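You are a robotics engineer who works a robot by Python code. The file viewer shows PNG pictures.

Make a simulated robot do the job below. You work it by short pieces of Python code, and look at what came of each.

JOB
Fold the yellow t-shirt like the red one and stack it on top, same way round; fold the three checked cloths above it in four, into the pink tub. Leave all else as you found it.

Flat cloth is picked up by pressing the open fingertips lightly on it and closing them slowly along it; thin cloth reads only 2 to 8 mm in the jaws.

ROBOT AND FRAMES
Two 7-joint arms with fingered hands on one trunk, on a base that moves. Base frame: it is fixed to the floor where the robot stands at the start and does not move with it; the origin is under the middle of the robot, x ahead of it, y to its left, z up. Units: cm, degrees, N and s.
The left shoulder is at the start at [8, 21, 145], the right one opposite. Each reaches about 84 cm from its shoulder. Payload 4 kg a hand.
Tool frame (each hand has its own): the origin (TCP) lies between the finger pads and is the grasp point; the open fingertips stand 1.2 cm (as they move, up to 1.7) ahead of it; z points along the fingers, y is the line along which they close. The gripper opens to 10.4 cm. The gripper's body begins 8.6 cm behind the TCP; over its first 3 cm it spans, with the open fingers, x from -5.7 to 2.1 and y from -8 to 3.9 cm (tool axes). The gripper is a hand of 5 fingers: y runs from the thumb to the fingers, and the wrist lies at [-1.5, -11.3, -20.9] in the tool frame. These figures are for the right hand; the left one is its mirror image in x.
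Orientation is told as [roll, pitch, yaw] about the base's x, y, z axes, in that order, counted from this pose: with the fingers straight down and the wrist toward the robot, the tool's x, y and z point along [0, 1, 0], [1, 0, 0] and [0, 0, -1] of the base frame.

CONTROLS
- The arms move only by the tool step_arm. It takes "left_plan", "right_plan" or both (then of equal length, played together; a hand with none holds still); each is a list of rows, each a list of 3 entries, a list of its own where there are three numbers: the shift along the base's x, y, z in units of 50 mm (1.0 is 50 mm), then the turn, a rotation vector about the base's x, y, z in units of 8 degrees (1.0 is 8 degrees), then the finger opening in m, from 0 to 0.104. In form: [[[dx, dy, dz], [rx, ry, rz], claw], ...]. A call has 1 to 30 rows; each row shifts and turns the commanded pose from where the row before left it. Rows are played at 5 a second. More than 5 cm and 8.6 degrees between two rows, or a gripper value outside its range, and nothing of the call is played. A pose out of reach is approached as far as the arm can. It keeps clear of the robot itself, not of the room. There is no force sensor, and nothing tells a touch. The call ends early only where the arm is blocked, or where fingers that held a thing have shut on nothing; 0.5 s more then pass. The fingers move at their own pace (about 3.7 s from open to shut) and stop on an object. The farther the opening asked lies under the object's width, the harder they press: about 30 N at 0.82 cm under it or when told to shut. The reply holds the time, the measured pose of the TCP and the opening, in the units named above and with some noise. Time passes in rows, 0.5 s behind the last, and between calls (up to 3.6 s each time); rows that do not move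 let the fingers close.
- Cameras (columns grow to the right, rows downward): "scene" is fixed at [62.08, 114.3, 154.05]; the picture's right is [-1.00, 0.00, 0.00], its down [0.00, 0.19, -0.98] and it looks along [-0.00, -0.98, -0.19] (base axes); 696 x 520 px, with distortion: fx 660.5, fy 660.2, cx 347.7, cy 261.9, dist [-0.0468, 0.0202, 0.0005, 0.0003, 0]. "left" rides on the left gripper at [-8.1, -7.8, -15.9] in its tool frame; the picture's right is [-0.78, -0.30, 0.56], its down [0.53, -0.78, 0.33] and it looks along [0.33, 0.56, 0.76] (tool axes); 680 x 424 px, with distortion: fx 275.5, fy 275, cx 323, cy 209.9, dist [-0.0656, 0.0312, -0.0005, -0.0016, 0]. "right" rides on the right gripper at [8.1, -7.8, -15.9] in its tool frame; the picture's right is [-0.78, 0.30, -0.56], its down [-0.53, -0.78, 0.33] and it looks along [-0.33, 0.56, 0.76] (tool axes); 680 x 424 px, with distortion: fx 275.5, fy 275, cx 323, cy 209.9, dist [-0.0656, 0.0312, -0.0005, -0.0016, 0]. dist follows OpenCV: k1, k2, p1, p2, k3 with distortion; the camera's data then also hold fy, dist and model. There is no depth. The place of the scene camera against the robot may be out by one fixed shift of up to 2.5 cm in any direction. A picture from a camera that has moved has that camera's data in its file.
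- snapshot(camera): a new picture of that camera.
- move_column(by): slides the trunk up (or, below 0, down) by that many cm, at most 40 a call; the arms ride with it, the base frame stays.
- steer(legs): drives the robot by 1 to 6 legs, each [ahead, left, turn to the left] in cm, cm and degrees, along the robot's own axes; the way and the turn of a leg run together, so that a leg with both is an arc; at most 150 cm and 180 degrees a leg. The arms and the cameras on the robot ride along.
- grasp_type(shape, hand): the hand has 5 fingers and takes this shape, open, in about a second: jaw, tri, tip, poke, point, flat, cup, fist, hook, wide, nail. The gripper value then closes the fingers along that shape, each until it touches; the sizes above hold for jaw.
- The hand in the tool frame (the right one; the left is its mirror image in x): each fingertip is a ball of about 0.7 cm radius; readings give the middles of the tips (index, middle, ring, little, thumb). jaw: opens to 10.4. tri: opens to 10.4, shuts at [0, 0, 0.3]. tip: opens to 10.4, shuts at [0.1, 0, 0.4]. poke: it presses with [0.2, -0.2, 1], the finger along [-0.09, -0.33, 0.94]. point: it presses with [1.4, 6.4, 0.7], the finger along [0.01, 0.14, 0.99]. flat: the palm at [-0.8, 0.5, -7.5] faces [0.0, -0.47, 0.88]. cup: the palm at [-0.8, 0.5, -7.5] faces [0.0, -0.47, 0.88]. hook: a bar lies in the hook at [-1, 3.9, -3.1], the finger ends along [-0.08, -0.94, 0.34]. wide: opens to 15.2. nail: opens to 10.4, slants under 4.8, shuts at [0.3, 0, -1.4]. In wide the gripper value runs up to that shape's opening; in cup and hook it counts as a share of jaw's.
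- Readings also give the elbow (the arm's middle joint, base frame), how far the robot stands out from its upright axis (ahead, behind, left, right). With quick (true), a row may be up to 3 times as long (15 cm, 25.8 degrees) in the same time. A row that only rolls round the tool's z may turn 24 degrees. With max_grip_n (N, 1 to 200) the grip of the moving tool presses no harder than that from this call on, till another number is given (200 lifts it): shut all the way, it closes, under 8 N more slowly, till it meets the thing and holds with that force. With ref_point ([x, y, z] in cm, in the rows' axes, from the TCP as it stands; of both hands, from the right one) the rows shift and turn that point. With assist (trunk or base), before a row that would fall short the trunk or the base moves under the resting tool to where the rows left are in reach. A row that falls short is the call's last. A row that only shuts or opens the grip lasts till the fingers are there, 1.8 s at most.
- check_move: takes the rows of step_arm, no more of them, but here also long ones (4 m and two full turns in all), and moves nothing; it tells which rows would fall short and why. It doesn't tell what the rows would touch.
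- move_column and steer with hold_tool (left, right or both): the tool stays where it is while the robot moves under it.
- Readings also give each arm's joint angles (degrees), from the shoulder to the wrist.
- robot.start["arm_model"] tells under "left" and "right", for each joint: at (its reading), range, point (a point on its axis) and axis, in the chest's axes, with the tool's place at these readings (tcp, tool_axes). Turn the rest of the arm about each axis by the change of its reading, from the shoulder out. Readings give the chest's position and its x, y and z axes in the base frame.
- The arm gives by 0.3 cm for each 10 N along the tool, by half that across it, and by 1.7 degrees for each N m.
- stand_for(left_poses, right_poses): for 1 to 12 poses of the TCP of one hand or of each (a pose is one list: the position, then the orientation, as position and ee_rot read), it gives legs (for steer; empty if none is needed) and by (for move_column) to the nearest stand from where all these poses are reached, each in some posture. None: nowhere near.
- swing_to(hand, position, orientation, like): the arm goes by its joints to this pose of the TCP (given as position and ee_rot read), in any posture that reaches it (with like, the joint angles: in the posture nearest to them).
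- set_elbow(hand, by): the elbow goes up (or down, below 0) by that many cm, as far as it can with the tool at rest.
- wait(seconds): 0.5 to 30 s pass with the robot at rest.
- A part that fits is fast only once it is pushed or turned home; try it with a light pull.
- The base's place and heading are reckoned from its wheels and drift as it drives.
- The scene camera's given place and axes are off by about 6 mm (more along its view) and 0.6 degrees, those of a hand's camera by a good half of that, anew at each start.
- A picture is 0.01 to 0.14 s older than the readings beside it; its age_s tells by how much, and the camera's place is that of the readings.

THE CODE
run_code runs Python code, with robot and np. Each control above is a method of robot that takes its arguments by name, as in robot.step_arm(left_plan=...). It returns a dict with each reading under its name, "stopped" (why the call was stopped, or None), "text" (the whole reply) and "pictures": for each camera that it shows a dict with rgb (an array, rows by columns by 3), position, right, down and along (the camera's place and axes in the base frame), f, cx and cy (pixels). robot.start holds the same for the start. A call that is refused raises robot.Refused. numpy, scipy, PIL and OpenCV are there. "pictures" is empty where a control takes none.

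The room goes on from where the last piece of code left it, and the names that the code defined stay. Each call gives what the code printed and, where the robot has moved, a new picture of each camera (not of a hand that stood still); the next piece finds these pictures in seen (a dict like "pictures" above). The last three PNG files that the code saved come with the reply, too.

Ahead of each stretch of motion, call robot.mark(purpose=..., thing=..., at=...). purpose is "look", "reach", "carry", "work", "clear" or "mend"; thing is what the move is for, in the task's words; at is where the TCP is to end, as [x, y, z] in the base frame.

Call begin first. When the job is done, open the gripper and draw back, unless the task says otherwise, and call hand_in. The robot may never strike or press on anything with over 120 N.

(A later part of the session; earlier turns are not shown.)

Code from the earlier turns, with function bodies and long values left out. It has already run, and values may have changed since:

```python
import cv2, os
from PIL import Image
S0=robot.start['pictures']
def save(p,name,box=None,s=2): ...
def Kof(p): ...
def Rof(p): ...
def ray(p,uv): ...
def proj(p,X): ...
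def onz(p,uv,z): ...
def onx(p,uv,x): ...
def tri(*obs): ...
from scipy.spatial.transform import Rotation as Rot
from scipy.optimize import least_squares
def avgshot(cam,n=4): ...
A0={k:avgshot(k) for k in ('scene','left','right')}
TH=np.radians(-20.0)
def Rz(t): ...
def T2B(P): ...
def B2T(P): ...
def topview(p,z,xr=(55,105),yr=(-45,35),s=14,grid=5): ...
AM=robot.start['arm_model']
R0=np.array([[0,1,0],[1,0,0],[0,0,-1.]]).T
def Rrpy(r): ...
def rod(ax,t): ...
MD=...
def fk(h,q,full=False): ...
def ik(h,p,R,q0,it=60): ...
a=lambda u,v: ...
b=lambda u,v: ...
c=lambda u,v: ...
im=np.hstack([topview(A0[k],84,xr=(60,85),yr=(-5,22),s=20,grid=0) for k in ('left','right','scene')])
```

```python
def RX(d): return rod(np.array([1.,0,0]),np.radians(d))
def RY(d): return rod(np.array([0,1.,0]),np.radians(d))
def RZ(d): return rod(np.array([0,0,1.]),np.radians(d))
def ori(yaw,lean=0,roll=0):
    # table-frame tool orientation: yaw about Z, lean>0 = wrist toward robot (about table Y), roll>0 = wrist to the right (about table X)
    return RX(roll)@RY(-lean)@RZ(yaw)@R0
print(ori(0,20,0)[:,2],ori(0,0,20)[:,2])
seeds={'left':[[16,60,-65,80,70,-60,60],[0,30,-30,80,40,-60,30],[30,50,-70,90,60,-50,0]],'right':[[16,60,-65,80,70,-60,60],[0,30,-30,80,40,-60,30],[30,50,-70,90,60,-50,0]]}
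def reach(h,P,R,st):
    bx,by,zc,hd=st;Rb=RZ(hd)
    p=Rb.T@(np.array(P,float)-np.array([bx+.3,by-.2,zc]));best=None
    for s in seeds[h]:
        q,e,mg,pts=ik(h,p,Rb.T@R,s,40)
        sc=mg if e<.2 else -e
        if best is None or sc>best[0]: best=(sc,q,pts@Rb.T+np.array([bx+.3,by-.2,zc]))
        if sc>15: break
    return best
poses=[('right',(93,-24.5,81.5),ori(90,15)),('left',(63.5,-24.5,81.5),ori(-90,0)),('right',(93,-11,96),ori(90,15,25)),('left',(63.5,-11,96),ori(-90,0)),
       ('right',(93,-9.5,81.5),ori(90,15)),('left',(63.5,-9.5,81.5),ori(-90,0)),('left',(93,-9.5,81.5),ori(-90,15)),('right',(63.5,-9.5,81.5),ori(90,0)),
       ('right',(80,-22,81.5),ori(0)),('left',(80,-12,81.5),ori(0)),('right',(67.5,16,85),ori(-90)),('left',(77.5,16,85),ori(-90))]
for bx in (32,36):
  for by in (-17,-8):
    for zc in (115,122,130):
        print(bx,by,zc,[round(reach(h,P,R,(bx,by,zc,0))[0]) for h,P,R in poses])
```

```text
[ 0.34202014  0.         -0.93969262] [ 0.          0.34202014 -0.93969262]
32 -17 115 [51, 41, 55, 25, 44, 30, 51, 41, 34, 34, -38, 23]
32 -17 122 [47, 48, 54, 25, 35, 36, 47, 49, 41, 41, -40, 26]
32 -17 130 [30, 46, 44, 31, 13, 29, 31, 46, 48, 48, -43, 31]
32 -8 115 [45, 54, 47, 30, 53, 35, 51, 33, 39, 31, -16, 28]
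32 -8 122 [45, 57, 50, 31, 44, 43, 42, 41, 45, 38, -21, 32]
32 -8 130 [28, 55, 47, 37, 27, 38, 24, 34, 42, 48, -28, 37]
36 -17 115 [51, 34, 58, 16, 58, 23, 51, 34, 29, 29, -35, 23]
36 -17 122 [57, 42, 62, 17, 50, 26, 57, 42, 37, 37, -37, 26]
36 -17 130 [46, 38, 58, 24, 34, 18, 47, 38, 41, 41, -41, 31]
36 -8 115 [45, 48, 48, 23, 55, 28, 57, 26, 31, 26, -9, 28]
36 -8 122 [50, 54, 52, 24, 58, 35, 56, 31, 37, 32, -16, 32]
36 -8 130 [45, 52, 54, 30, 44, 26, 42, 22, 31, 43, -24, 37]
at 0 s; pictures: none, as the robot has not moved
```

```python
from scipy.interpolate import PchipInterpolator
from scipy.spatial.transform import Slerp
ST=dict(robot.start); CMD={}; GR={'left':.104,'right':.104}; LOG=[]
def meas(h,r=None):
    r=r or ST
    return B2T(r[h+'_position']),Rz(TH).T@Rrpy(r[h+'_ee_rot'])
def sync(hs=('left','right')):
    for h in hs: CMD[h]=meas(h)
sync()
def upd(r):
    for k,v in r.items():
        if k!='pictures': ST[k]=v
    return r
def report():
    print('t',ST['clock'],'stopped',ST['stopped'],'base',B2T(list(ST['robot x, y, heading'][:2])+[0])[:2].round(1),round(ST['robot x, y, heading'][2]-np.degrees(TH),1),'chest z',ST['chest position'][2])
    for h in ('left','right'):
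        P,R=meas(h);print(h,P.round(2),'err',(P-CMD[h][0]).round(2),np.degrees(Rot.from_matrix(R@CMD[h][1].T).as_rotvec()).round(1),'w',ST[h+'_width'],'elbow',B2T(ST[h+'_elbow']).round(0),'q',np.round(ST[h+'_joint angles']))
def path(h,wps,ns,smooth=True):
    # wps: list of (P,R,grip); ns: rows per segment
    Ps=[CMD[h][0]];Rs=[CMD[h][1]];gs=[GR[h]]
    for w in wps:
        Ps.append(np.array(w[0],float) if w[0] is not None else Ps[-1]);Rs.append(w[1] if len(w)>1 and w[1] is not None else Rs[-1]);gs.append(w[2] if len(w)>2 and w[2] is not None else gs[-1])
    t=np.r_[0,np.cumsum(ns)];tt=np.arange(t[-1]+1);Ps=np.array(Ps)
    P=PchipInterpolator(t,Ps)(tt) if smooth and len(t)>2 else np.stack([np.interp(tt,t,Ps[:,i]) for i in range(3)],1)
    R=Slerp(t,Rot.from_matrix(Rs))(tt).as_matrix();g=np.interp(tt,t,gs)
    return P,R,g
def rows(P,R,g):
    out=[]
    for i in range(1,len(P)):
        out.append([(T2B(P[i]-P[i-1])/5).tolist(),(T2B(np.degrees(Rot.from_matrix(R[i]@R[i-1].T).as_rotvec()))/8).tolist(),float(np.clip(g[i],0,.104))])
    return out
def go(ns,left=None,right=None,check=False,smooth=True,rep=True,**kw):
    pl={};pp={}
    for h,w in (('left',left),('right',right)):
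        if w: pp[h]=path(h,w,ns,smooth);pl[h+'_plan']=rows(*pp[h])
    for k,v in pl.items():
        ms=max(np.linalg.norm(r[0])*5 for r in v);mr=max(np.linalg.norm(r[1])*8 for r in v)
        if check: print(k,'rows',len(v),'max step %.1f cm %.1f deg'%(ms,mr))
        assert check or kw.get('quick') or (ms<=5 and mr<=8.6),(k,ms,mr)
    if check:
        r=robot.check_move(**pl);print(r['text'][:900]);return pp
    r=upd(robot.step_arm(**pl,**kw))
    for h in pp: CMD[h]=(pp[h][0][-1],pp[h][1][-1]);GR[h]=pp[h][2][-1]
    if rep or r['stopped']: report()
    if r['stopped']: print(r['text']); raise RuntimeError('stopped')
    return r
def mark(p,t,P): robot.mark(purpose=p,thing=t,at=[float(x) for x in T2B(P).round(1)])
Rb=RZ(20)
LW=[(Rb@np.array([40,10,133.]),Rb@ori(-45),.07),(Rb@np.array([29,-6,117.]),Rb@ori(-90),.045)]
RW=[(Rb@np.array([42,-35,135.]),Rb@ori(45,7),.07),(Rb@np.array([43,-19,115.]),Rb@ori(90,15),.045)]
pp=go([8,8],left=LW,right=RW,check=True)
```

```text
left_plan rows 16 max step 4.2 cm 5.7 deg
right_plan rows 16 max step 3.4 cm 5.7 deg
every row is in reach
left fingertips at the last pose, as now bent (base frame): [[28.3, -11.7, 116.8], [30.0, -11.8, 116.7], [31.7, -11.9, 117.1], [33.2, -11.6, 119.0], [28.9, 0.0, 116.9]]
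right fingertips at the last pose, as now bent (base frame): [[42.3, -13.1, 114.7], [44.0, -13.0, 115.0], [45.5, -13.0, 115.8], [46.5, -13.2, 118.1], [42.9, -24.8, 114.9]]
at 0 s; pictures: scene
```

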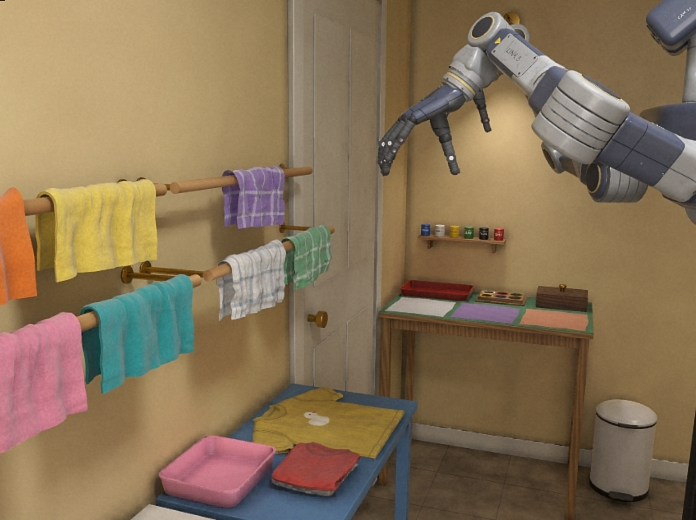

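```python
mark('reach','yellow t-shirt',(76,-31,92))
r=go([8,8],left=LW,right=RW)
A1={k:avgshot(k) for k in ('scene','left','right')};ST1=dict(ST)
r=upd(robot.move_column(by=-22));sync();report()
print(r['text'])
A2={k:avgshot(k) for k in ('scene','left','right')};ST2=dict(ST)
```

```text
t 3.7 stopped None base [-0.2  0.2] 19.9 chest z 145.05
left [ 29.27   4.22 116.96] err [-0.03 -0.06 -0.04] [ 0.2  0.3 -0.2] w 4.47 elbow [ 16.  42. 129.] q [ 26.  59. -88. 117.  65. -68.  -4.]
right [ 46.84  -3.13 114.92] err [-0.06  0.02 -0.08] [ 0.2 -0.2 -0.1] w 4.34 elbow [ 27. -35. 125.] q [ 71.  48. -78. 105.  79. -81. -70.]
t 6.9 stopped None base [-0.2  0.2] 19.9 chest z 123.08
left [29.19  4.32 95.09] err [0. 0. 0.] [0. 0. 0.] w 4.55 elbow [ 16.  42. 108.] q [ 27.  59. -88. 117.  65. -68.  -4.]
right [46.79 -3.13 93.14] err [0. 0. 0.] [0. 0. 0.] w 4.45 elbow [ 27. -36. 103.] q [ 71.  49. -78. 105.  80. -81. -69.]
clock: 6.9
left_position: [28.91, -5.93, 95.09]
left_ee_rot: [-0.2, 0.0, -90.1]
left_width: 4.55
left_shape: jaw
left_fingertips: [[-0.61, 2.9, 0.44], [1.07, 2.92, 0.39], [2.71, 3.13, 0.02], [4.25, 3.2, -1.22], [0.05, -3.06, 0.29]]
left_joint angles: [26.7, 58.9, -88.4, 116.8, 65.0, -67.8, -4.3]
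left_elbow: [30.0, 34.3, 107.6]
right_position: [42.9, -18.94, 93.14]
right_ee_rot: [-15.1, -0.1, 90.0]
right_width: 4.45
right_shape: jaw
right_fingertips: [[0.6, 2.89, 0.35], [-1.16, 2.86, 0.44], [-2.66, 3.08, -0.02], [-4.24, 3.18, -1.22], [-0.02, -3.01, 0.33]]
right_joint angles: [70.8, 49.0, -78.3, 105.0, 79.7, -80.6, -69.4]
right_elbow: [13.5, -42.8, 103.1]
trunk travel left (down, up): [-60.5, 23.5]
robot x, y, heading: [-0.14, 0.3, -0.1]
stands out: [48.0, 27.0, 41.0, 50.0]
chest position: [0.25, -0.08, 123.08]
chest axes: [[1.0, 0.0, -0.002], [0.0, 1.0, 0.0006], [0.002, -0.0006, 1.0]]
at 7 s; pictures: scene, right, left
```

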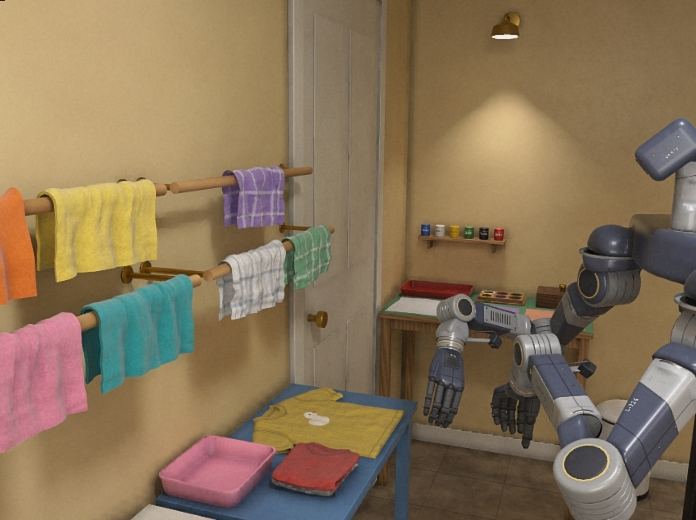

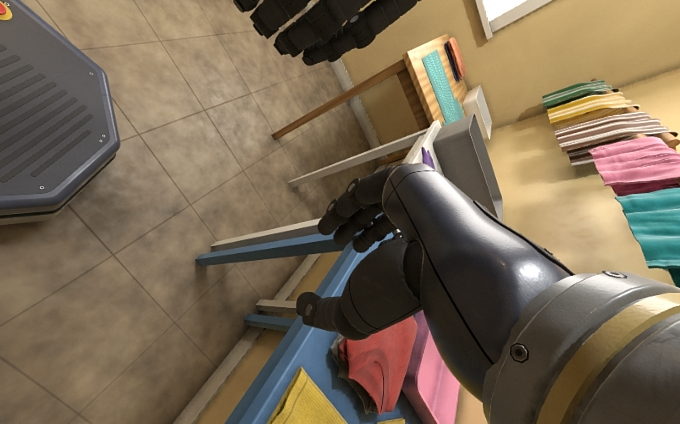

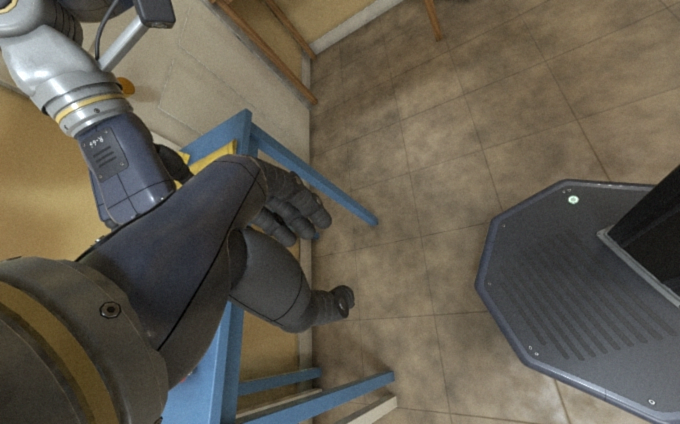

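```python
r=upd(robot.steer(legs=[[30.8,-17.9,-19.9]]));sync();report()
A3={k:avgshot(k) for k in ('scene','left','right')};ST3=dict(ST)
for n,k in zip('ab',('left','right')): Image.fromarray(topview(A3[k],80.5)).save(n+'.png')
```

```text
t 9.7 stopped None base [ 33.3 -12.4] 0.3 chest z 123.08
left [ 62.31 -17.85  94.99] err [0. 0. 0.] [0. 0. 0.] w 4.55 elbow [ 63.  22. 108.] q [ 27.  59. -88. 117.  65. -68.  -4.]
right [ 76.34 -30.79  92.99] err [0. 0. 0.] [0. 0. 0.] w 4.45 elbow [ 47. -55. 103.] q [ 71.  49. -78. 105.  80. -80. -70.]
at 10 s; pictures: scene, right, left, a.png, b.png
```

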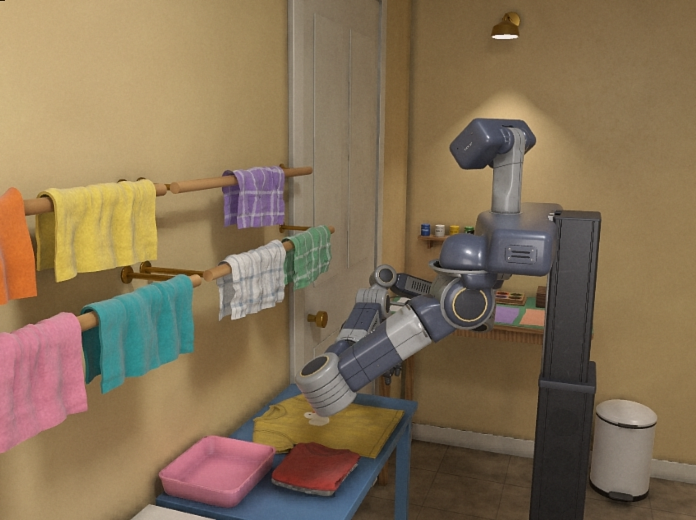

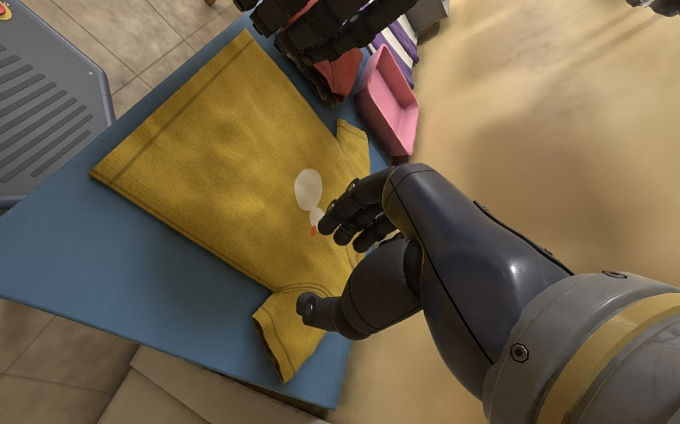

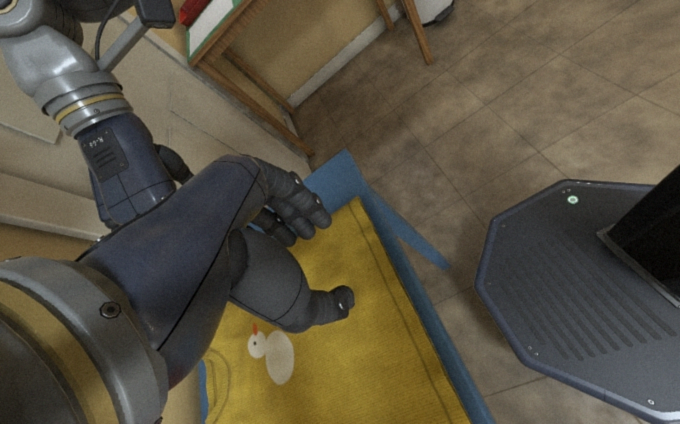

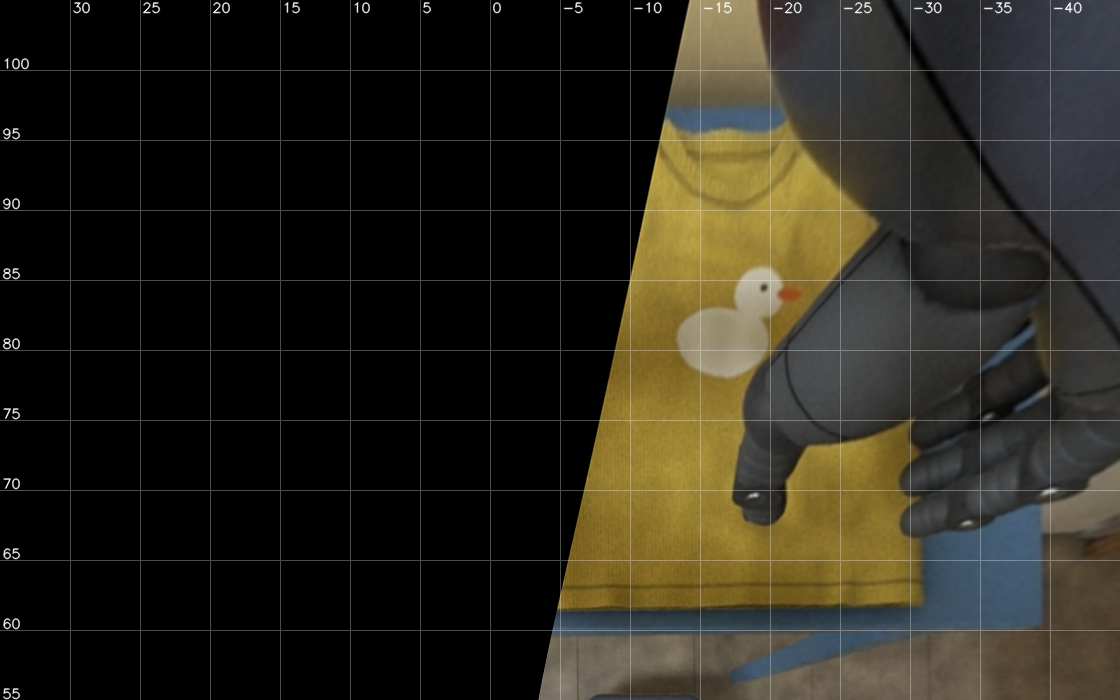

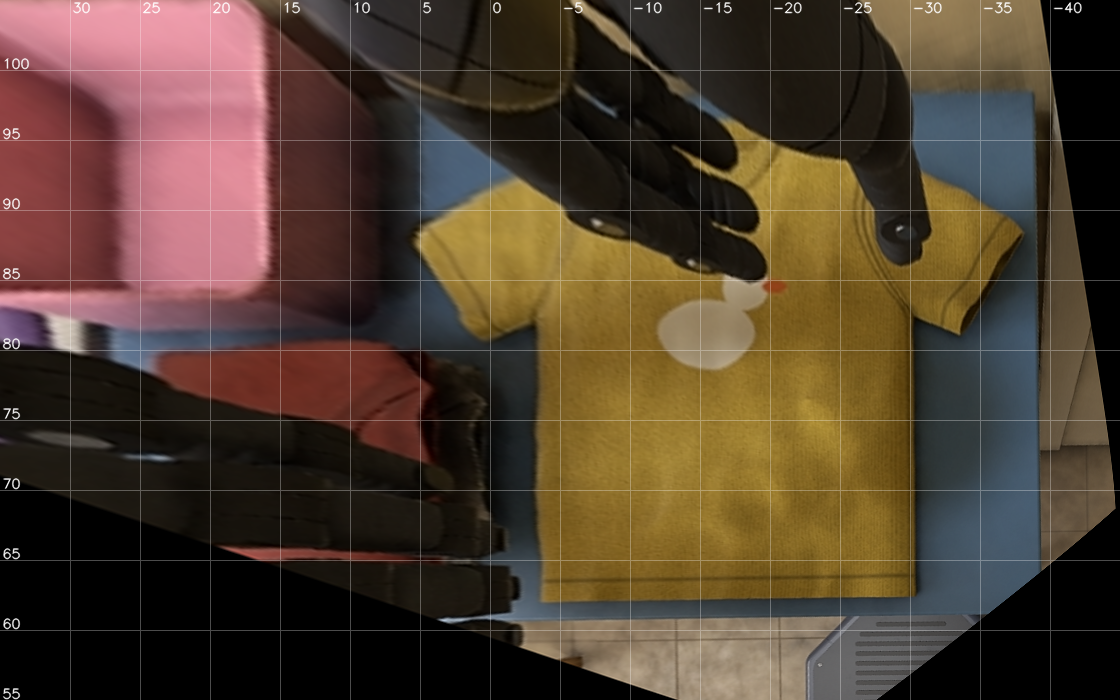

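```python
save(A3['right'],'a.png',(70,0,430,424),3)
save(A2['right'],'b.png',(230,280,470,424),5)
save(A3['left'],'c.png',(180,130,500,424),3.5)
```

```text
at 10 s; pictures: a.png, b.png, c.png
```

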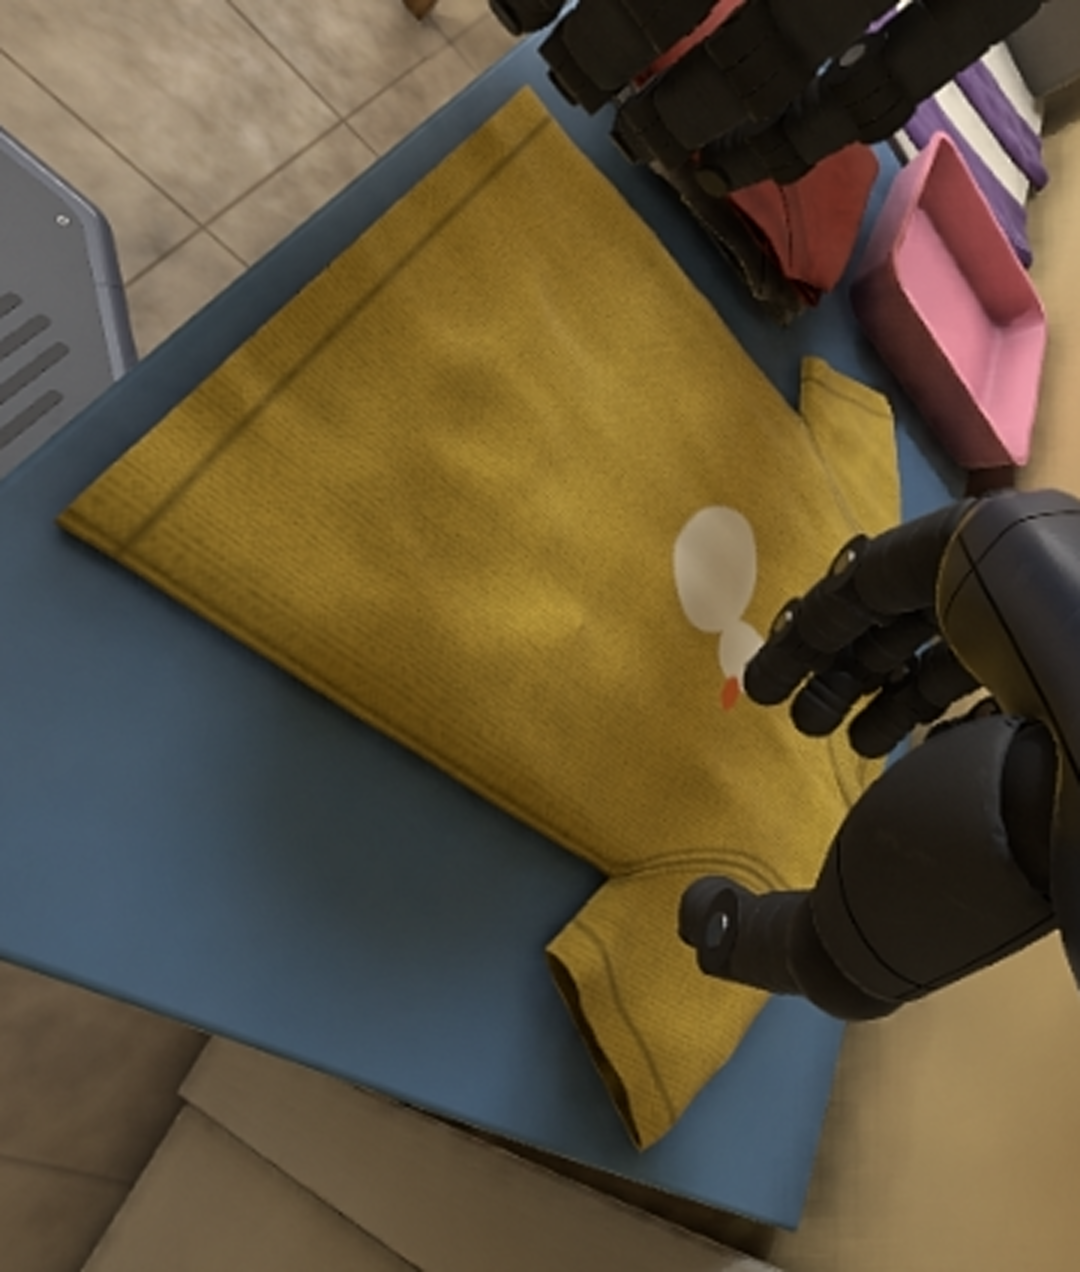

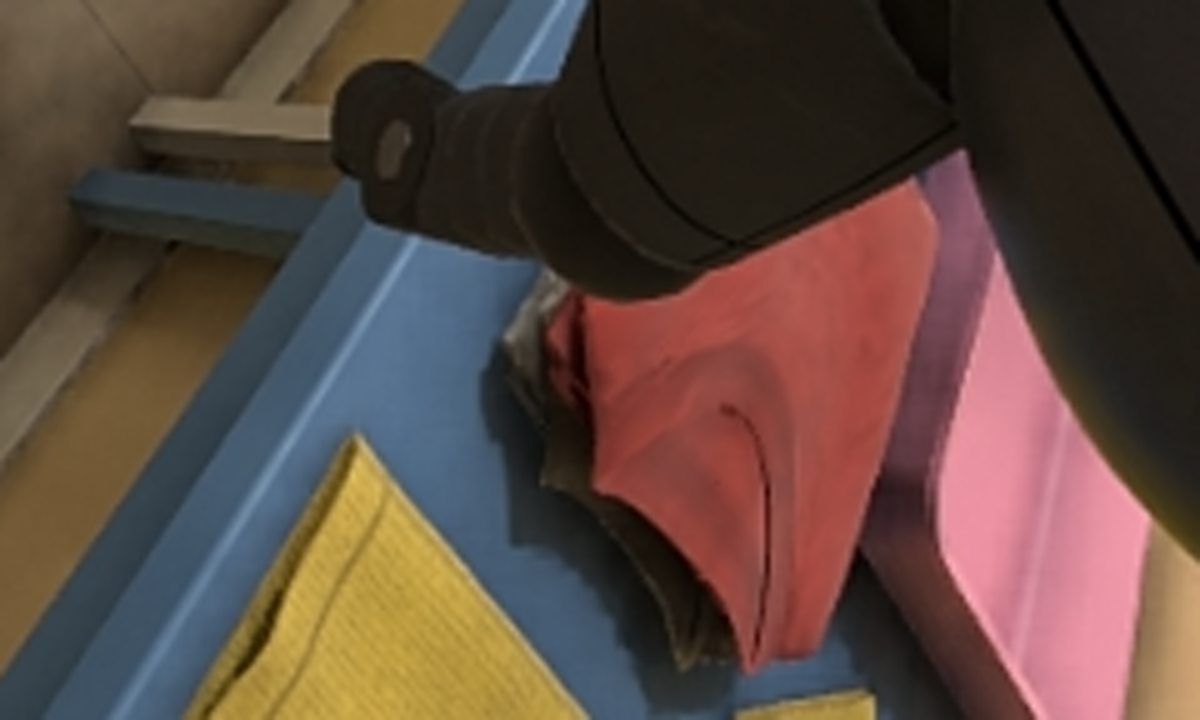

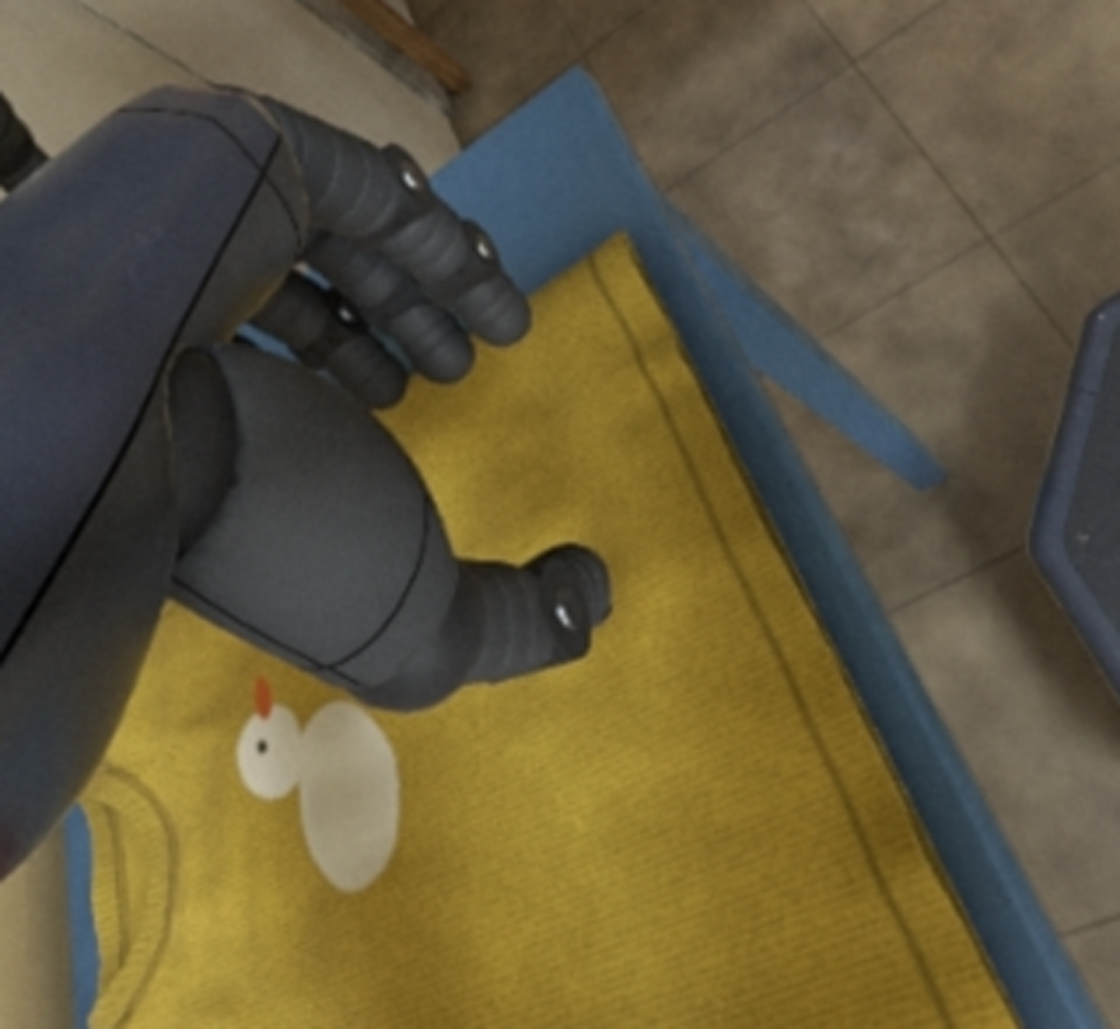

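```python
a=lambda u,v:(A3['right'],(70+(u+.5)/3-.5,(v+.5)/3-.5))
c=lambda u,v:(A3['left'],(180+(u+.5)/3.5-.5,130+(v+.5)/3.5-.5))
for n,o in dict(hemR=[a(56,521),c(627,233)],hemseam=[a(124,549),c(591,257)],beak=[a(729,693),c(262,697)],body=[a(714,568),c(349,796)]).items():
    X,e=tri(*o);print(n,B2T(X).round(1),e)
def tips(h,st=None):
    st=st or ST
    return np.array(st[h+'_position'])+np.array(st[h+'_fingertips'])@Rrpy(st[h+'_ee_rot']).T
def drawpts(p,Xs,box,s,rad=None,col=(0,255,0)):
    im=cv2.resize(np.ascontiguousarray(p['rgb'][box[1]:box[3],box[0]:box[2]]),None,fx=s,fy=s,interpolation=cv2.INTER_CUBIC)
    im=(255*(im/255.)**.6).astype(np.uint8)
    for X in Xs:
        u=(proj(p,X)[0]-box[:2]+.5)*s-.5
        rr=3 if rad is None else int(rad*p['f']*s/((X-p['position'])@p['along']))
        cv2.circle(im,(int(round(u[0])),int(round(u[1]))),rr,col,1,cv2.LINE_AA)
    return im
Image.fromarray(np.hstack([drawpts(A3['left'],tips('left'),(250,160,380,340),5,.7),drawpts(A3['right'],tips('right'),(280,160,410,340),5,.7)])).save('a.png')
Image.fromarray(drawpts(A2['right'],tips('left',ST2),(220,0,400,90),6,.7)).save('b.png')
Image.fromarray(drawpts(A2['scene'],np.r_[tips('left',ST2),tips('right',ST2)],(410,370,560,460),7,.7)).save('c.png')
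```

```text
hemR [ 62.1 -30.5  80.5] [0.4, 0.4]
hemseam [ 63.6 -30.3  80.9] [0.34, 0.34]
beak [ 83.6 -21.1  81.3] [0.25, 0.25]
body [ 80.4 -16.3  81. ] [0.26, 0.26]
at 10 s; pictures: a.png, b.png, c.png
```

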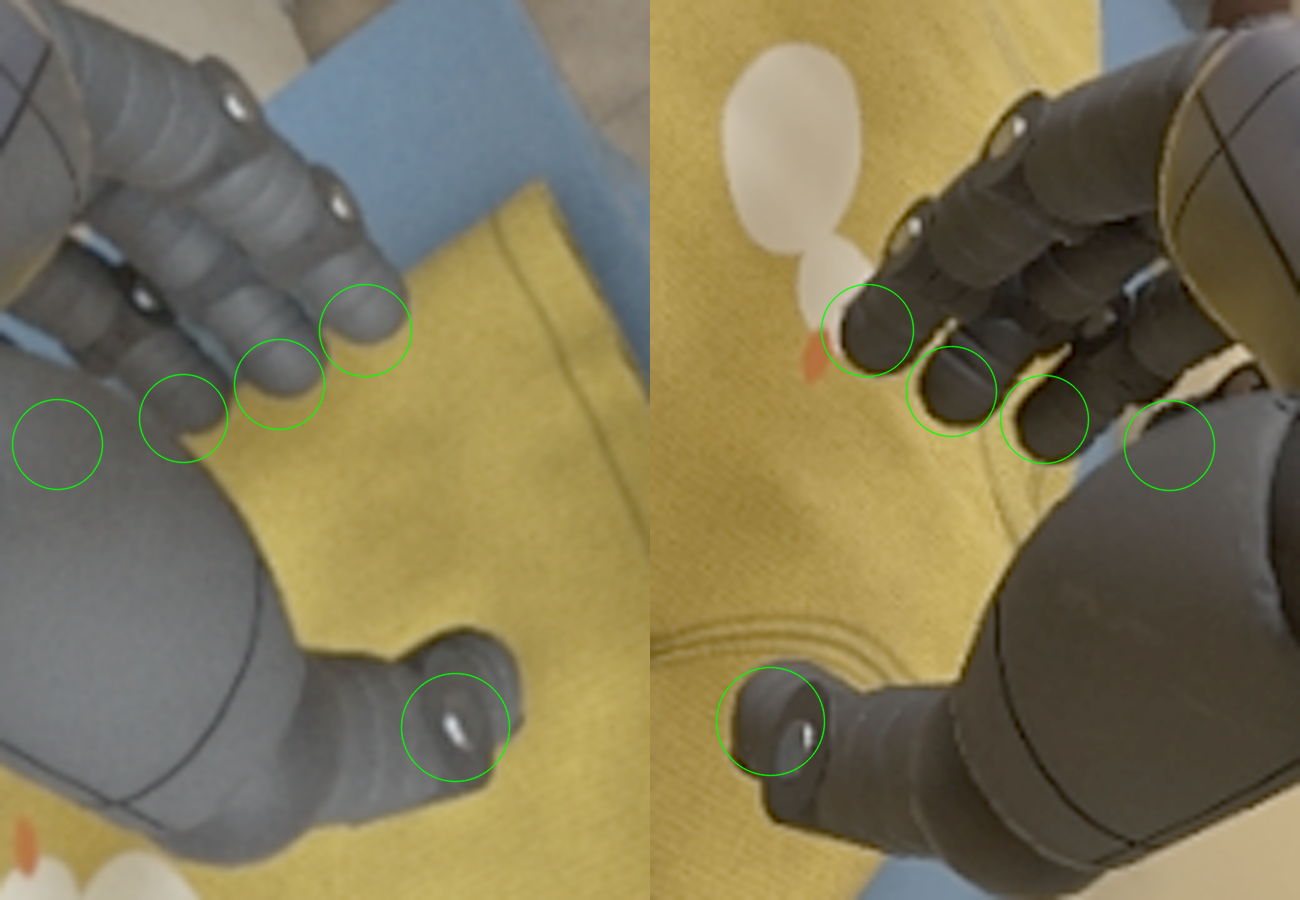

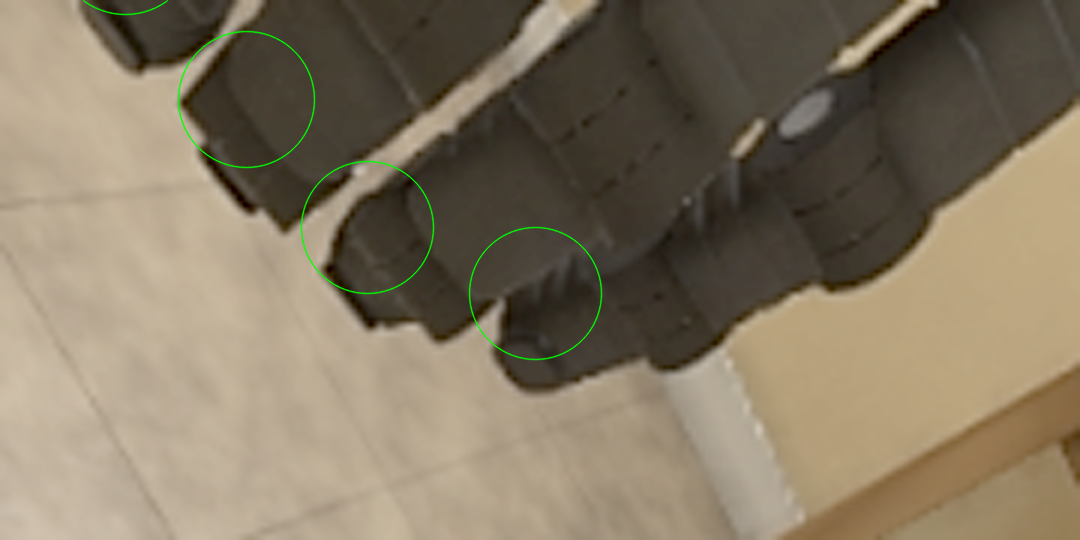

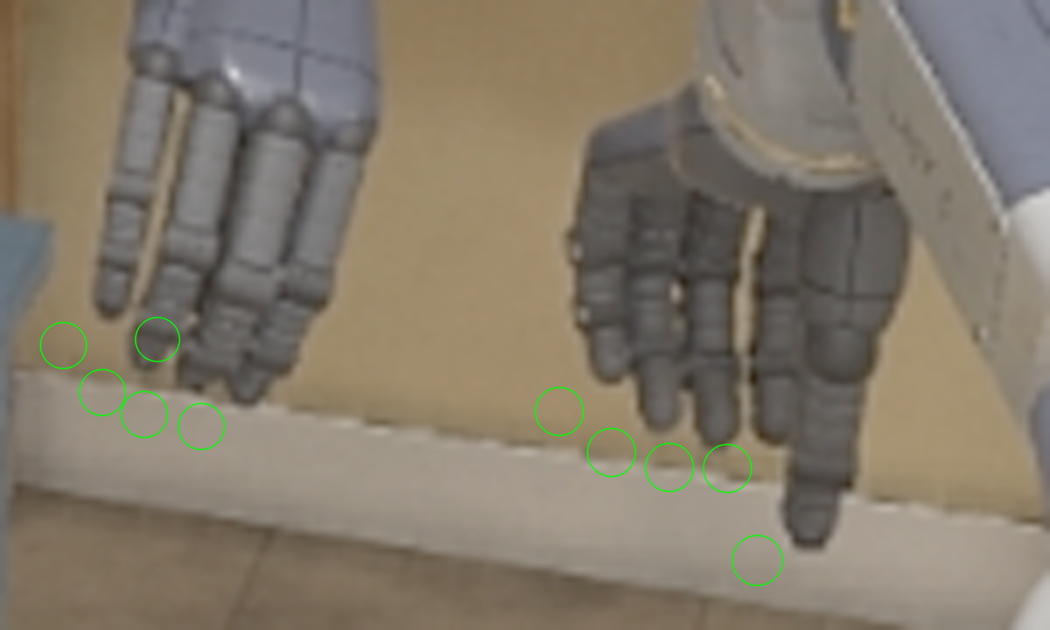

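```python
def gam(im,g=.7): return (255*(im/255.)**g).astype(np.uint8)
save(gam(A1['right']['rgb']),'a.png',(140,150,500,424),3.5)
save(gam(A1['left']['rgb']),'b.png',(100,40,460,424),3)
save(gam(A2['left']['rgb']),'c.png',(100,40,460,424),3)
```

```text
at 10 s; pictures: a.png, b.png, c.png
```

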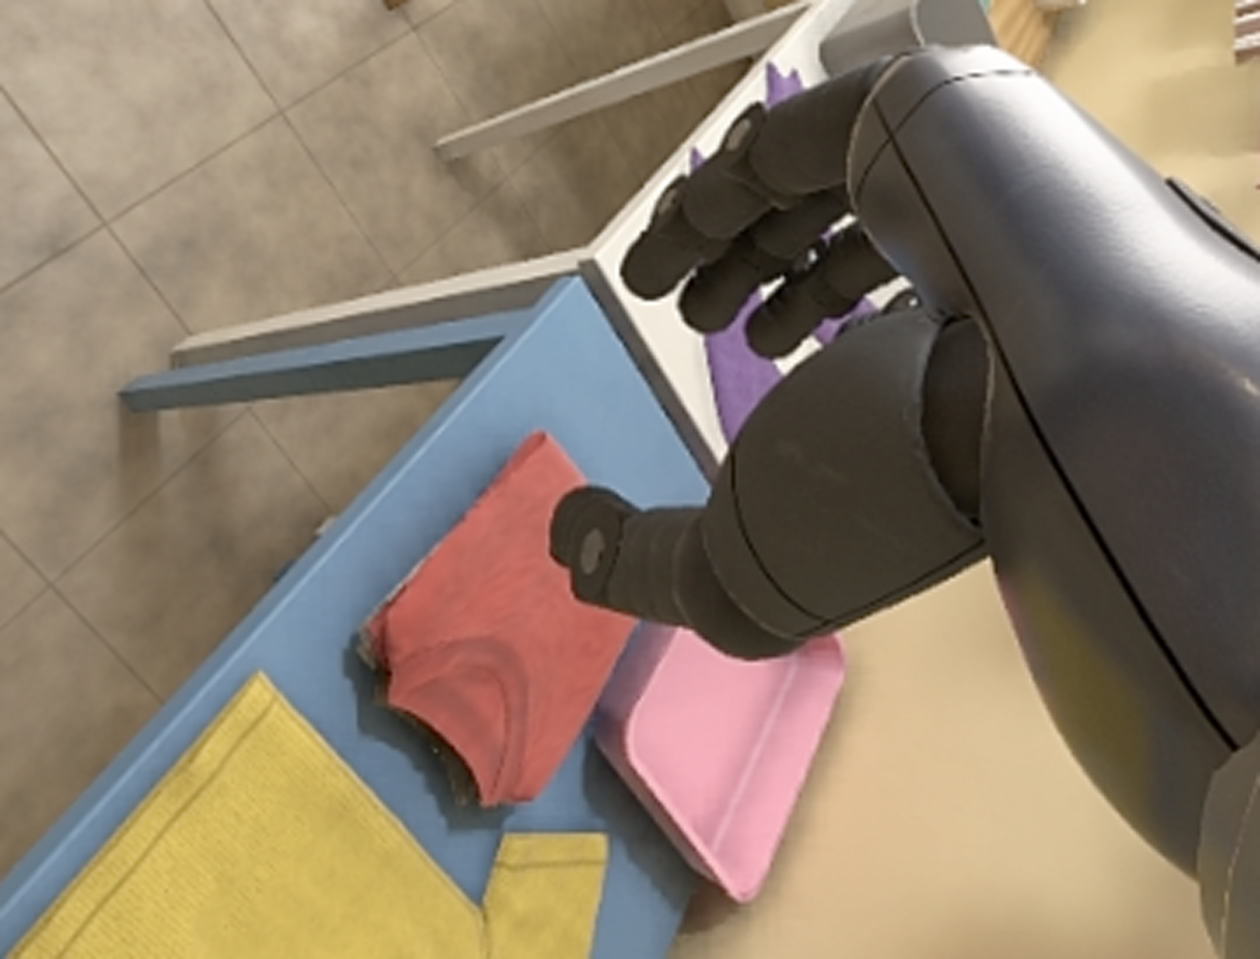

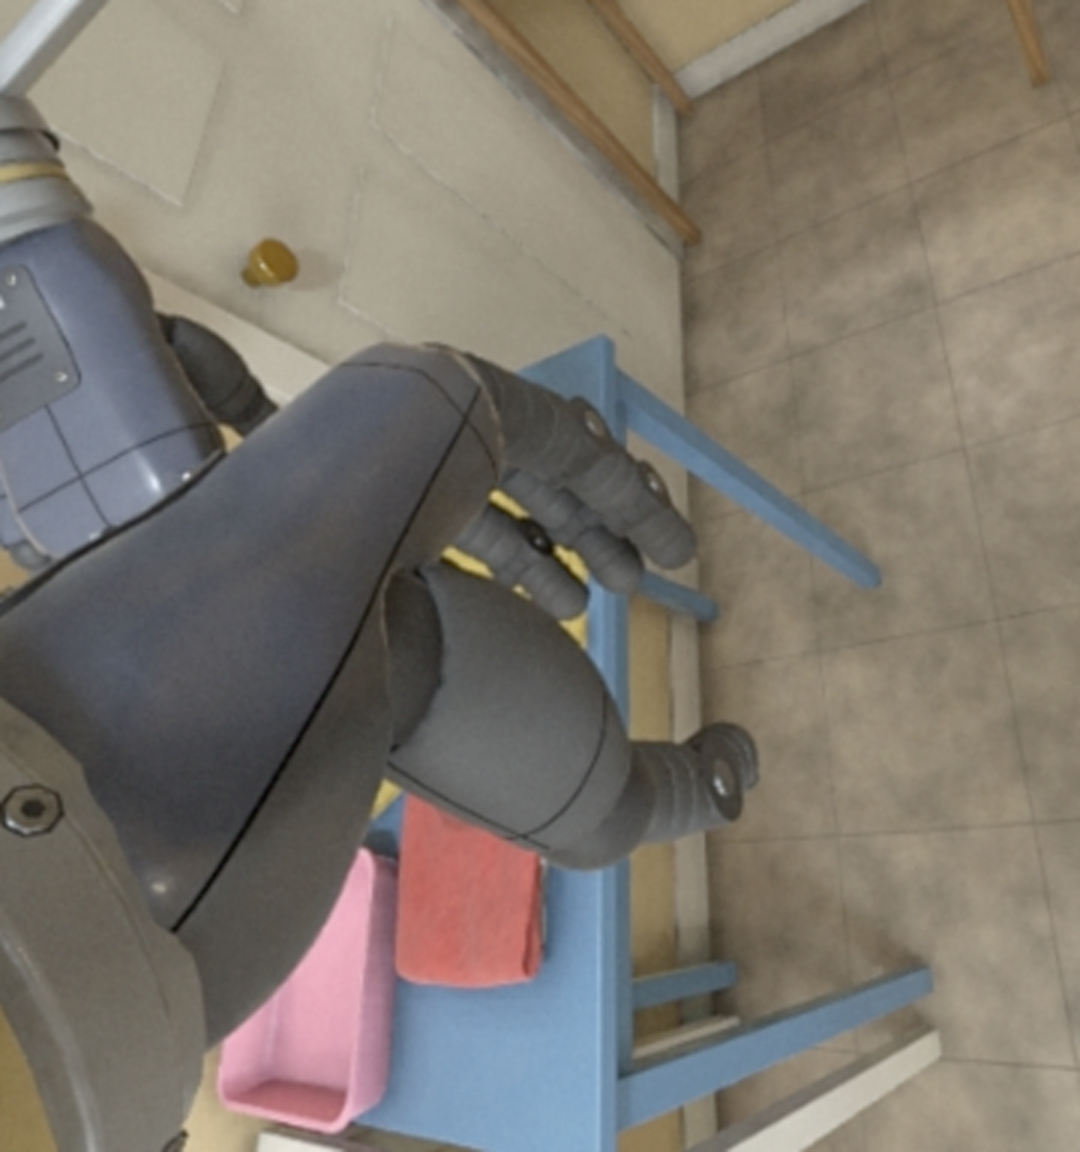

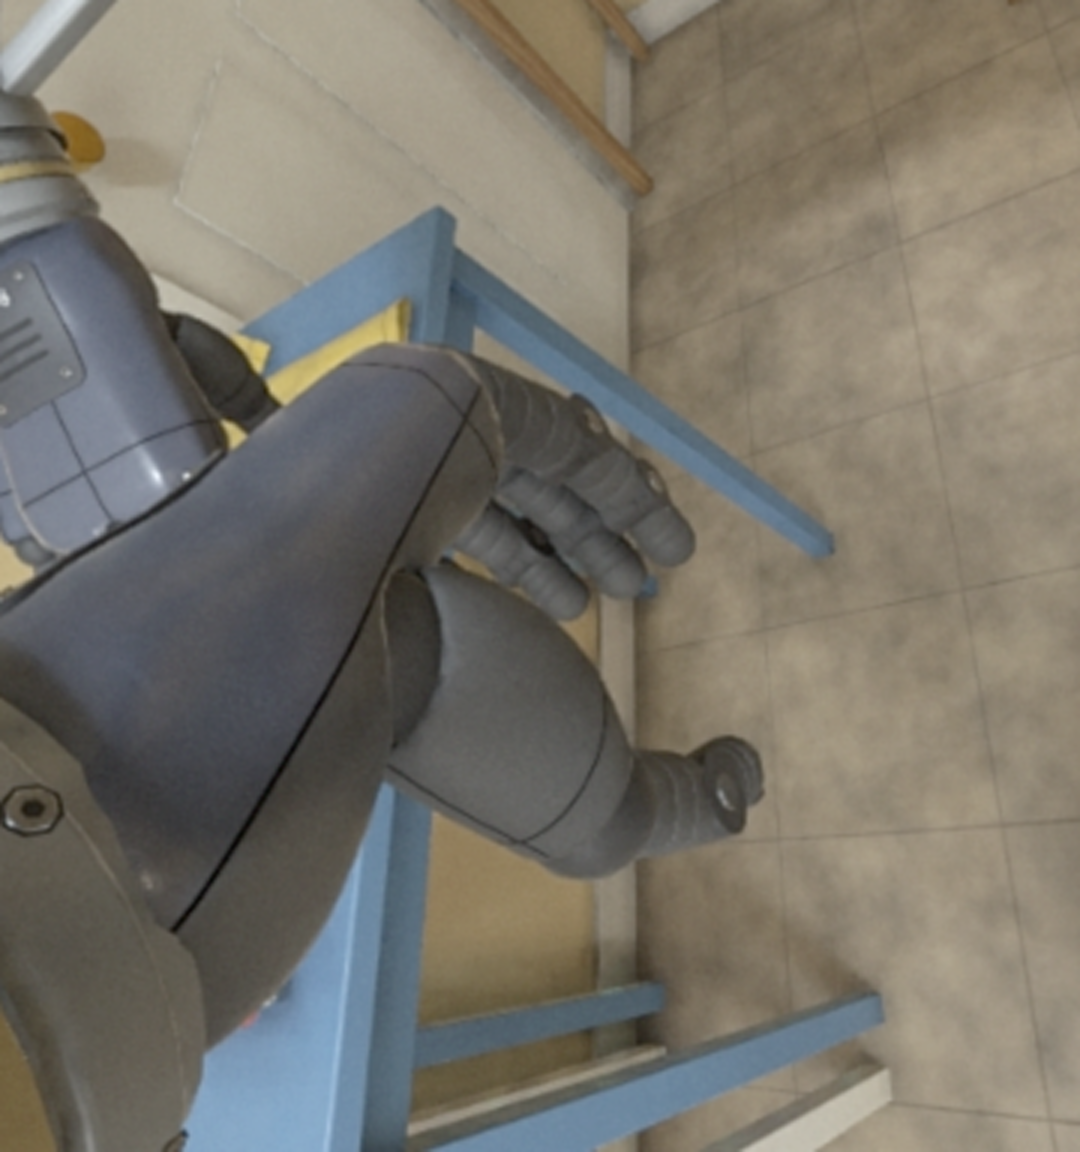

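```python
def V(A,cam,x0,y0,s,drift=False): return lambda u,v:(A[cam],cam,drift,np.array([x0+(u+.5)/s-.5,y0+(v+.5)/s-.5]))
s0=V(A0,'scene',140,360,4);r0=V(A0,'right',40,0,3.5);l0=V(A0,'left',360,0,4)
r1=V(A1,'right',140,150,3.5);l1=V(A1,'left',100,40,3);l2=V(A2,'left',100,40,3);r2=V(A2,'right',230,280,5)
r3=V(A3,'right',70,0,3,True);l3=V(A3,'left',180,130,3.5,True)
s0b=V(A0,'scene',190,150,6);r0b=V(A0,'right',160,0,4);l0b=V(A0,'left',300,0,3.5)
PTS=dict(eye=[s0(678,218),r0(692,730),l0(966,550),l3(262,747)],beak=[r0(701,746),l0(1012,545),r3(729,693),l3(262,697)],body=[r0(642,727),l0(931,620),r3(714,568),l3(349,796),s0(716,243)],
 hemL=[s0(940,392),r0(376,741),l0(783,951),r1(260,671),r2(357,433),r3(528,86)],hemR=[s0(1060,205),r0(591,968),l2(409,298),r3(56,521),l3(627,233)],hemseam=[r3(124,549),l3(591,257)],
 slvLtop=[r0(560,532),l0(519,636),r1(606,833),r2(868,691),r3(889,394)],slvLlow=[r0(530,602),l0(622,703),r1(505,832),r3(803,357)],pitL=[r0(562,624),l0(674,668),r1(482,908),r3(799,413)],
 pitR=[r0(751,820),r3(610,875)],neckL=[s0(455,240),r0(727,614),l0(745,447)],neckR=[s0(520,183),r0(793,688),l0(940,385)],
 tabFL=[r0(85,455),l0(268,1058),r1(577,277)],tabFR=[s0(1110,168),r0(646,1057),l1(604,335),l2(439,206),l3(580,66)],tabBR=[s0(605,96),r0(902,800),r3(797,1229)],
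 slvRlow=[r0(760,865),l2(269,345),r3(546,948)],slvRtop=[r0(840,853),r3(644,1152)],
 redNeckNear=[r0(412,668),l0(699,872),r1(389,703),r2(594,487)],redNeckFar=[l0(655,742),r1(484,806),r2(752,674)],
 whiteFR=[s0b(553,910),r0b(291,425),l0b(766,257)],greenFL=[s0b(622,843),r0b(369,511),l0b(934,172)],whiteFL=[s0b(248,1018),l0b(333,408)],purFL=[s0b(288,474),r0b(373,73)],purFR=[s0b(560,447),r0b(620,423)],greenFR=[s0b(828,728),r0b(610,783)])
tl=tips('left',ST3);tr=tips('right',ST3);tl2=tips('left',ST2);tr2=tips('right',ST2)
fl=V(A3,'left',250,160,5);fr=V(A3,'right',280,160,5);fs=V(A2,'scene',410,370,7);fr2=V(A2,'right',220,0,6)
KN=[(tl[0],fl(368,307)),(tl[1],fl(283,360)),(tl[2],fl(190,397)),(tr[0],fr(227,339)),(tr[1],fr(308,388)),(tr[2],fr(403,425)),
    (tl2[4],fs(810,524)),(tl2[0],fs(775,424)),(tl2[1],fs(717,426)),(tl2[2],fs(661,410)),(tl2[3],fs(610,364)),(tr2[0],fs(250,384)),(tr2[3],fs(112,300)),(tl2[3],fr2(542,342))]
def corr(p,d):
    q=dict(p);R=Rof(p);q['position']=np.array(p['position'])+R.T@d[:3]
    R2=Rot.from_rotvec(np.radians(d[3:])).as_matrix()@R;q['right'],q['down'],q['along']=R2;return q
names=list(PTS);X0=np.array([tri(*[(o[0],tuple(o[3])) for o in PTS[n]])[0] for n in names])
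C3=np.array([27,-23,0.])
def unpack(x): return dict(left=x[:6],right=x[6:12],scene=x[12:18]),x[18:21],x[21:].reshape(-1,3)
def res(x,ret=False):
    D,dr,X=unpack(x);out=[];info=[]
    for i,n in enumerate(names):
        for p,cam,df,uv in PTS[n]:
            Y=X[i] if not df else RZ(dr[2])@(X[i]-C3)+C3+np.r_[dr[:2],0]
            e=proj(corr(p,D[cam]),Y)[0]-uv;out+=list(e/.6);info.append((n,cam,df,e.round(1)))
    for Y,(p,cam,df,uv) in KN:
        e=proj(corr(p,D[cam]),Y)[0]-uv;out+=list(e/1.0);info.append(('tip',cam,df,e.round(1)))
    out+=list(x[:12]/np.tile([.25,.25,.3,.3,.3,.3],2))+list(x[12:18]/[1.5,1.5,1.7,.5,.5,.5])+list(dr/[1,1,.7])
    return info if ret else np.array(out)
sol=least_squares(res,np.r_[np.zeros(21),X0.ravel()],loss='soft_l1',f_scale=1.5)
DC,dr,X=unpack(sol.x);print({k:v.round(2) for k,v in DC.items()},dr.round(2))
for n,Y in zip(names,X): print(n,B2T(RZ(dr[2])@(Y-C3)+C3+np.r_[dr[:2],0]).round(2))
print([i for i in res(sol.x,True) if abs(i[3]).max()>1.2])
```

```text
{'left': array([-0.04,  0.17, -0.32,  0.36,  0.01, -0.  ]), 'right': array([-0.06, -0.15, -0.53,  0.02,  0.19, -0.13]), 'scene': array([-1.51,  0.56, -0.05,  0.4 ,  0.13,  0.58])} [-0.18 -0.07  0.06]
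eye [ 84.49 -18.94  80.79]
beak [ 83.91 -20.74  80.91]
body [ 80.54 -15.94  80.81]
hemL [61.57 -3.47 80.41]
hemR [ 61.92 -30.46  80.36]
hemseam [ 63.44 -30.21  80.68]
slvLtop [87.22  5.01 80.86]
slvLlow [80.24  0.39 80.63]
pitL [81.66 -3.08 80.55]
pitR [ 83.91 -29.52  77.88]
neckL [ 96.83 -11.28  80.51]
neckR [ 97.25 -21.67  80.05]
tabFL [59.73 27.99 80.  ]
tabFR [ 60.66 -39.53  79.8 ]
tabBR [ 99.09 -39.03  79.79]
slvRlow [ 80.69 -33.74  80.57]
slvRtop [ 88.02 -38.38  80.77]
redNeckNear [66.99 -0.58 82.94]
redNeckFar [75.5  -0.33 83.52]
whiteFR [ 83.52  -1.32 115.75]
greenFL [ 83.71  -8.02 116.59]
whiteFL [ 83.58  21.12 117.44]
purFL [ 89.65   7.03 132.93]
purFR [ 89.66 -14.96 131.16]
greenFR [ 84.26 -30.57 116.94]
[('slvLtop', 'right', False, array([ 1.3, -0.1])), ('whiteFR', 'right', False, array([-0.1,  1.9])), ('tip', 'right', False, array([-0.1,  1.7])), ('tip', 'right', False, array([ 0.7, -1.4]))]
at 10 s; pictures: none, as the robot has not moved
```

```python
def shot(cam,n=3): return corr(avgshot(cam,n),DC[cam])
def shots(n=3): return {k:shot(k,n) for k in ('scene','left','right')}
C0={k:corr(A0[k],DC[k]) for k in A0};C1={k:corr(A1[k],DC[k]) for k in A0}
X,e=tri((C0['right'],(342,253)),(C0['scene'],(321,319)),(C1['left'],(100+272/3,40+262/3)));print('knob',B2T(X),e)
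LW=[((63.4,-23.5,86),ori(-90),.042),((63.4,-24.4,82.2),ori(-90),.042)]
RW=[((90,-25,86.5),ori(90,15),.042),((92.5,-24.0,82.2),ori(90,15),.042)]
mark('reach','yellow t-shirt, right fold line',(92.5,-24,81.2))
go([6,4],left=LW,right=RW)
print(ST['left_fingertips'],ST['right_fingertips'])
P=shots()
Image.fromarray(np.hstack([topview(P[k],80.6,xr=(55,102),yr=(-42,0),s=14) for k in ('left','right')])).save('a.png')
```

```text
knob [ 95.68693711 -54.13806486  96.2       ] [0.15, 0.22, 0.32]
t 12.9 stopped None base [ 33.3 -12.4] 0.3 chest z 123.16
left [ 63.22 -24.26  82.29] err [-0.18  0.14  0.09] [-0.1 -0.2  0.1] w 4.34 elbow [ 62.  17. 103.] q [ 16.  47. -97.  95.  52. -51. -10.]
right [ 92.32 -23.83  82.34] err [-0.18  0.17  0.14] [ 0.1 -0.1  0.2] w 4.21 elbow [ 60. -47. 104.] q [ 32.  53. -68.  57.  82. -62. -86.]
[[-0.6, 2.83, 0.38], [1.11, 2.85, 0.5], [2.72, 2.8, -0.04], [4.25, 3.12, -1.17], [0.01, -2.89, 0.32]] [[0.55, 2.82, 0.37], [-1.21, 2.8, 0.42], [-2.69, 2.88, -0.02], [-4.29, 3.1, -1.27], [0.01, -2.89, 0.19]]
at 13 s; pictures: scene, right, left, a.png
```

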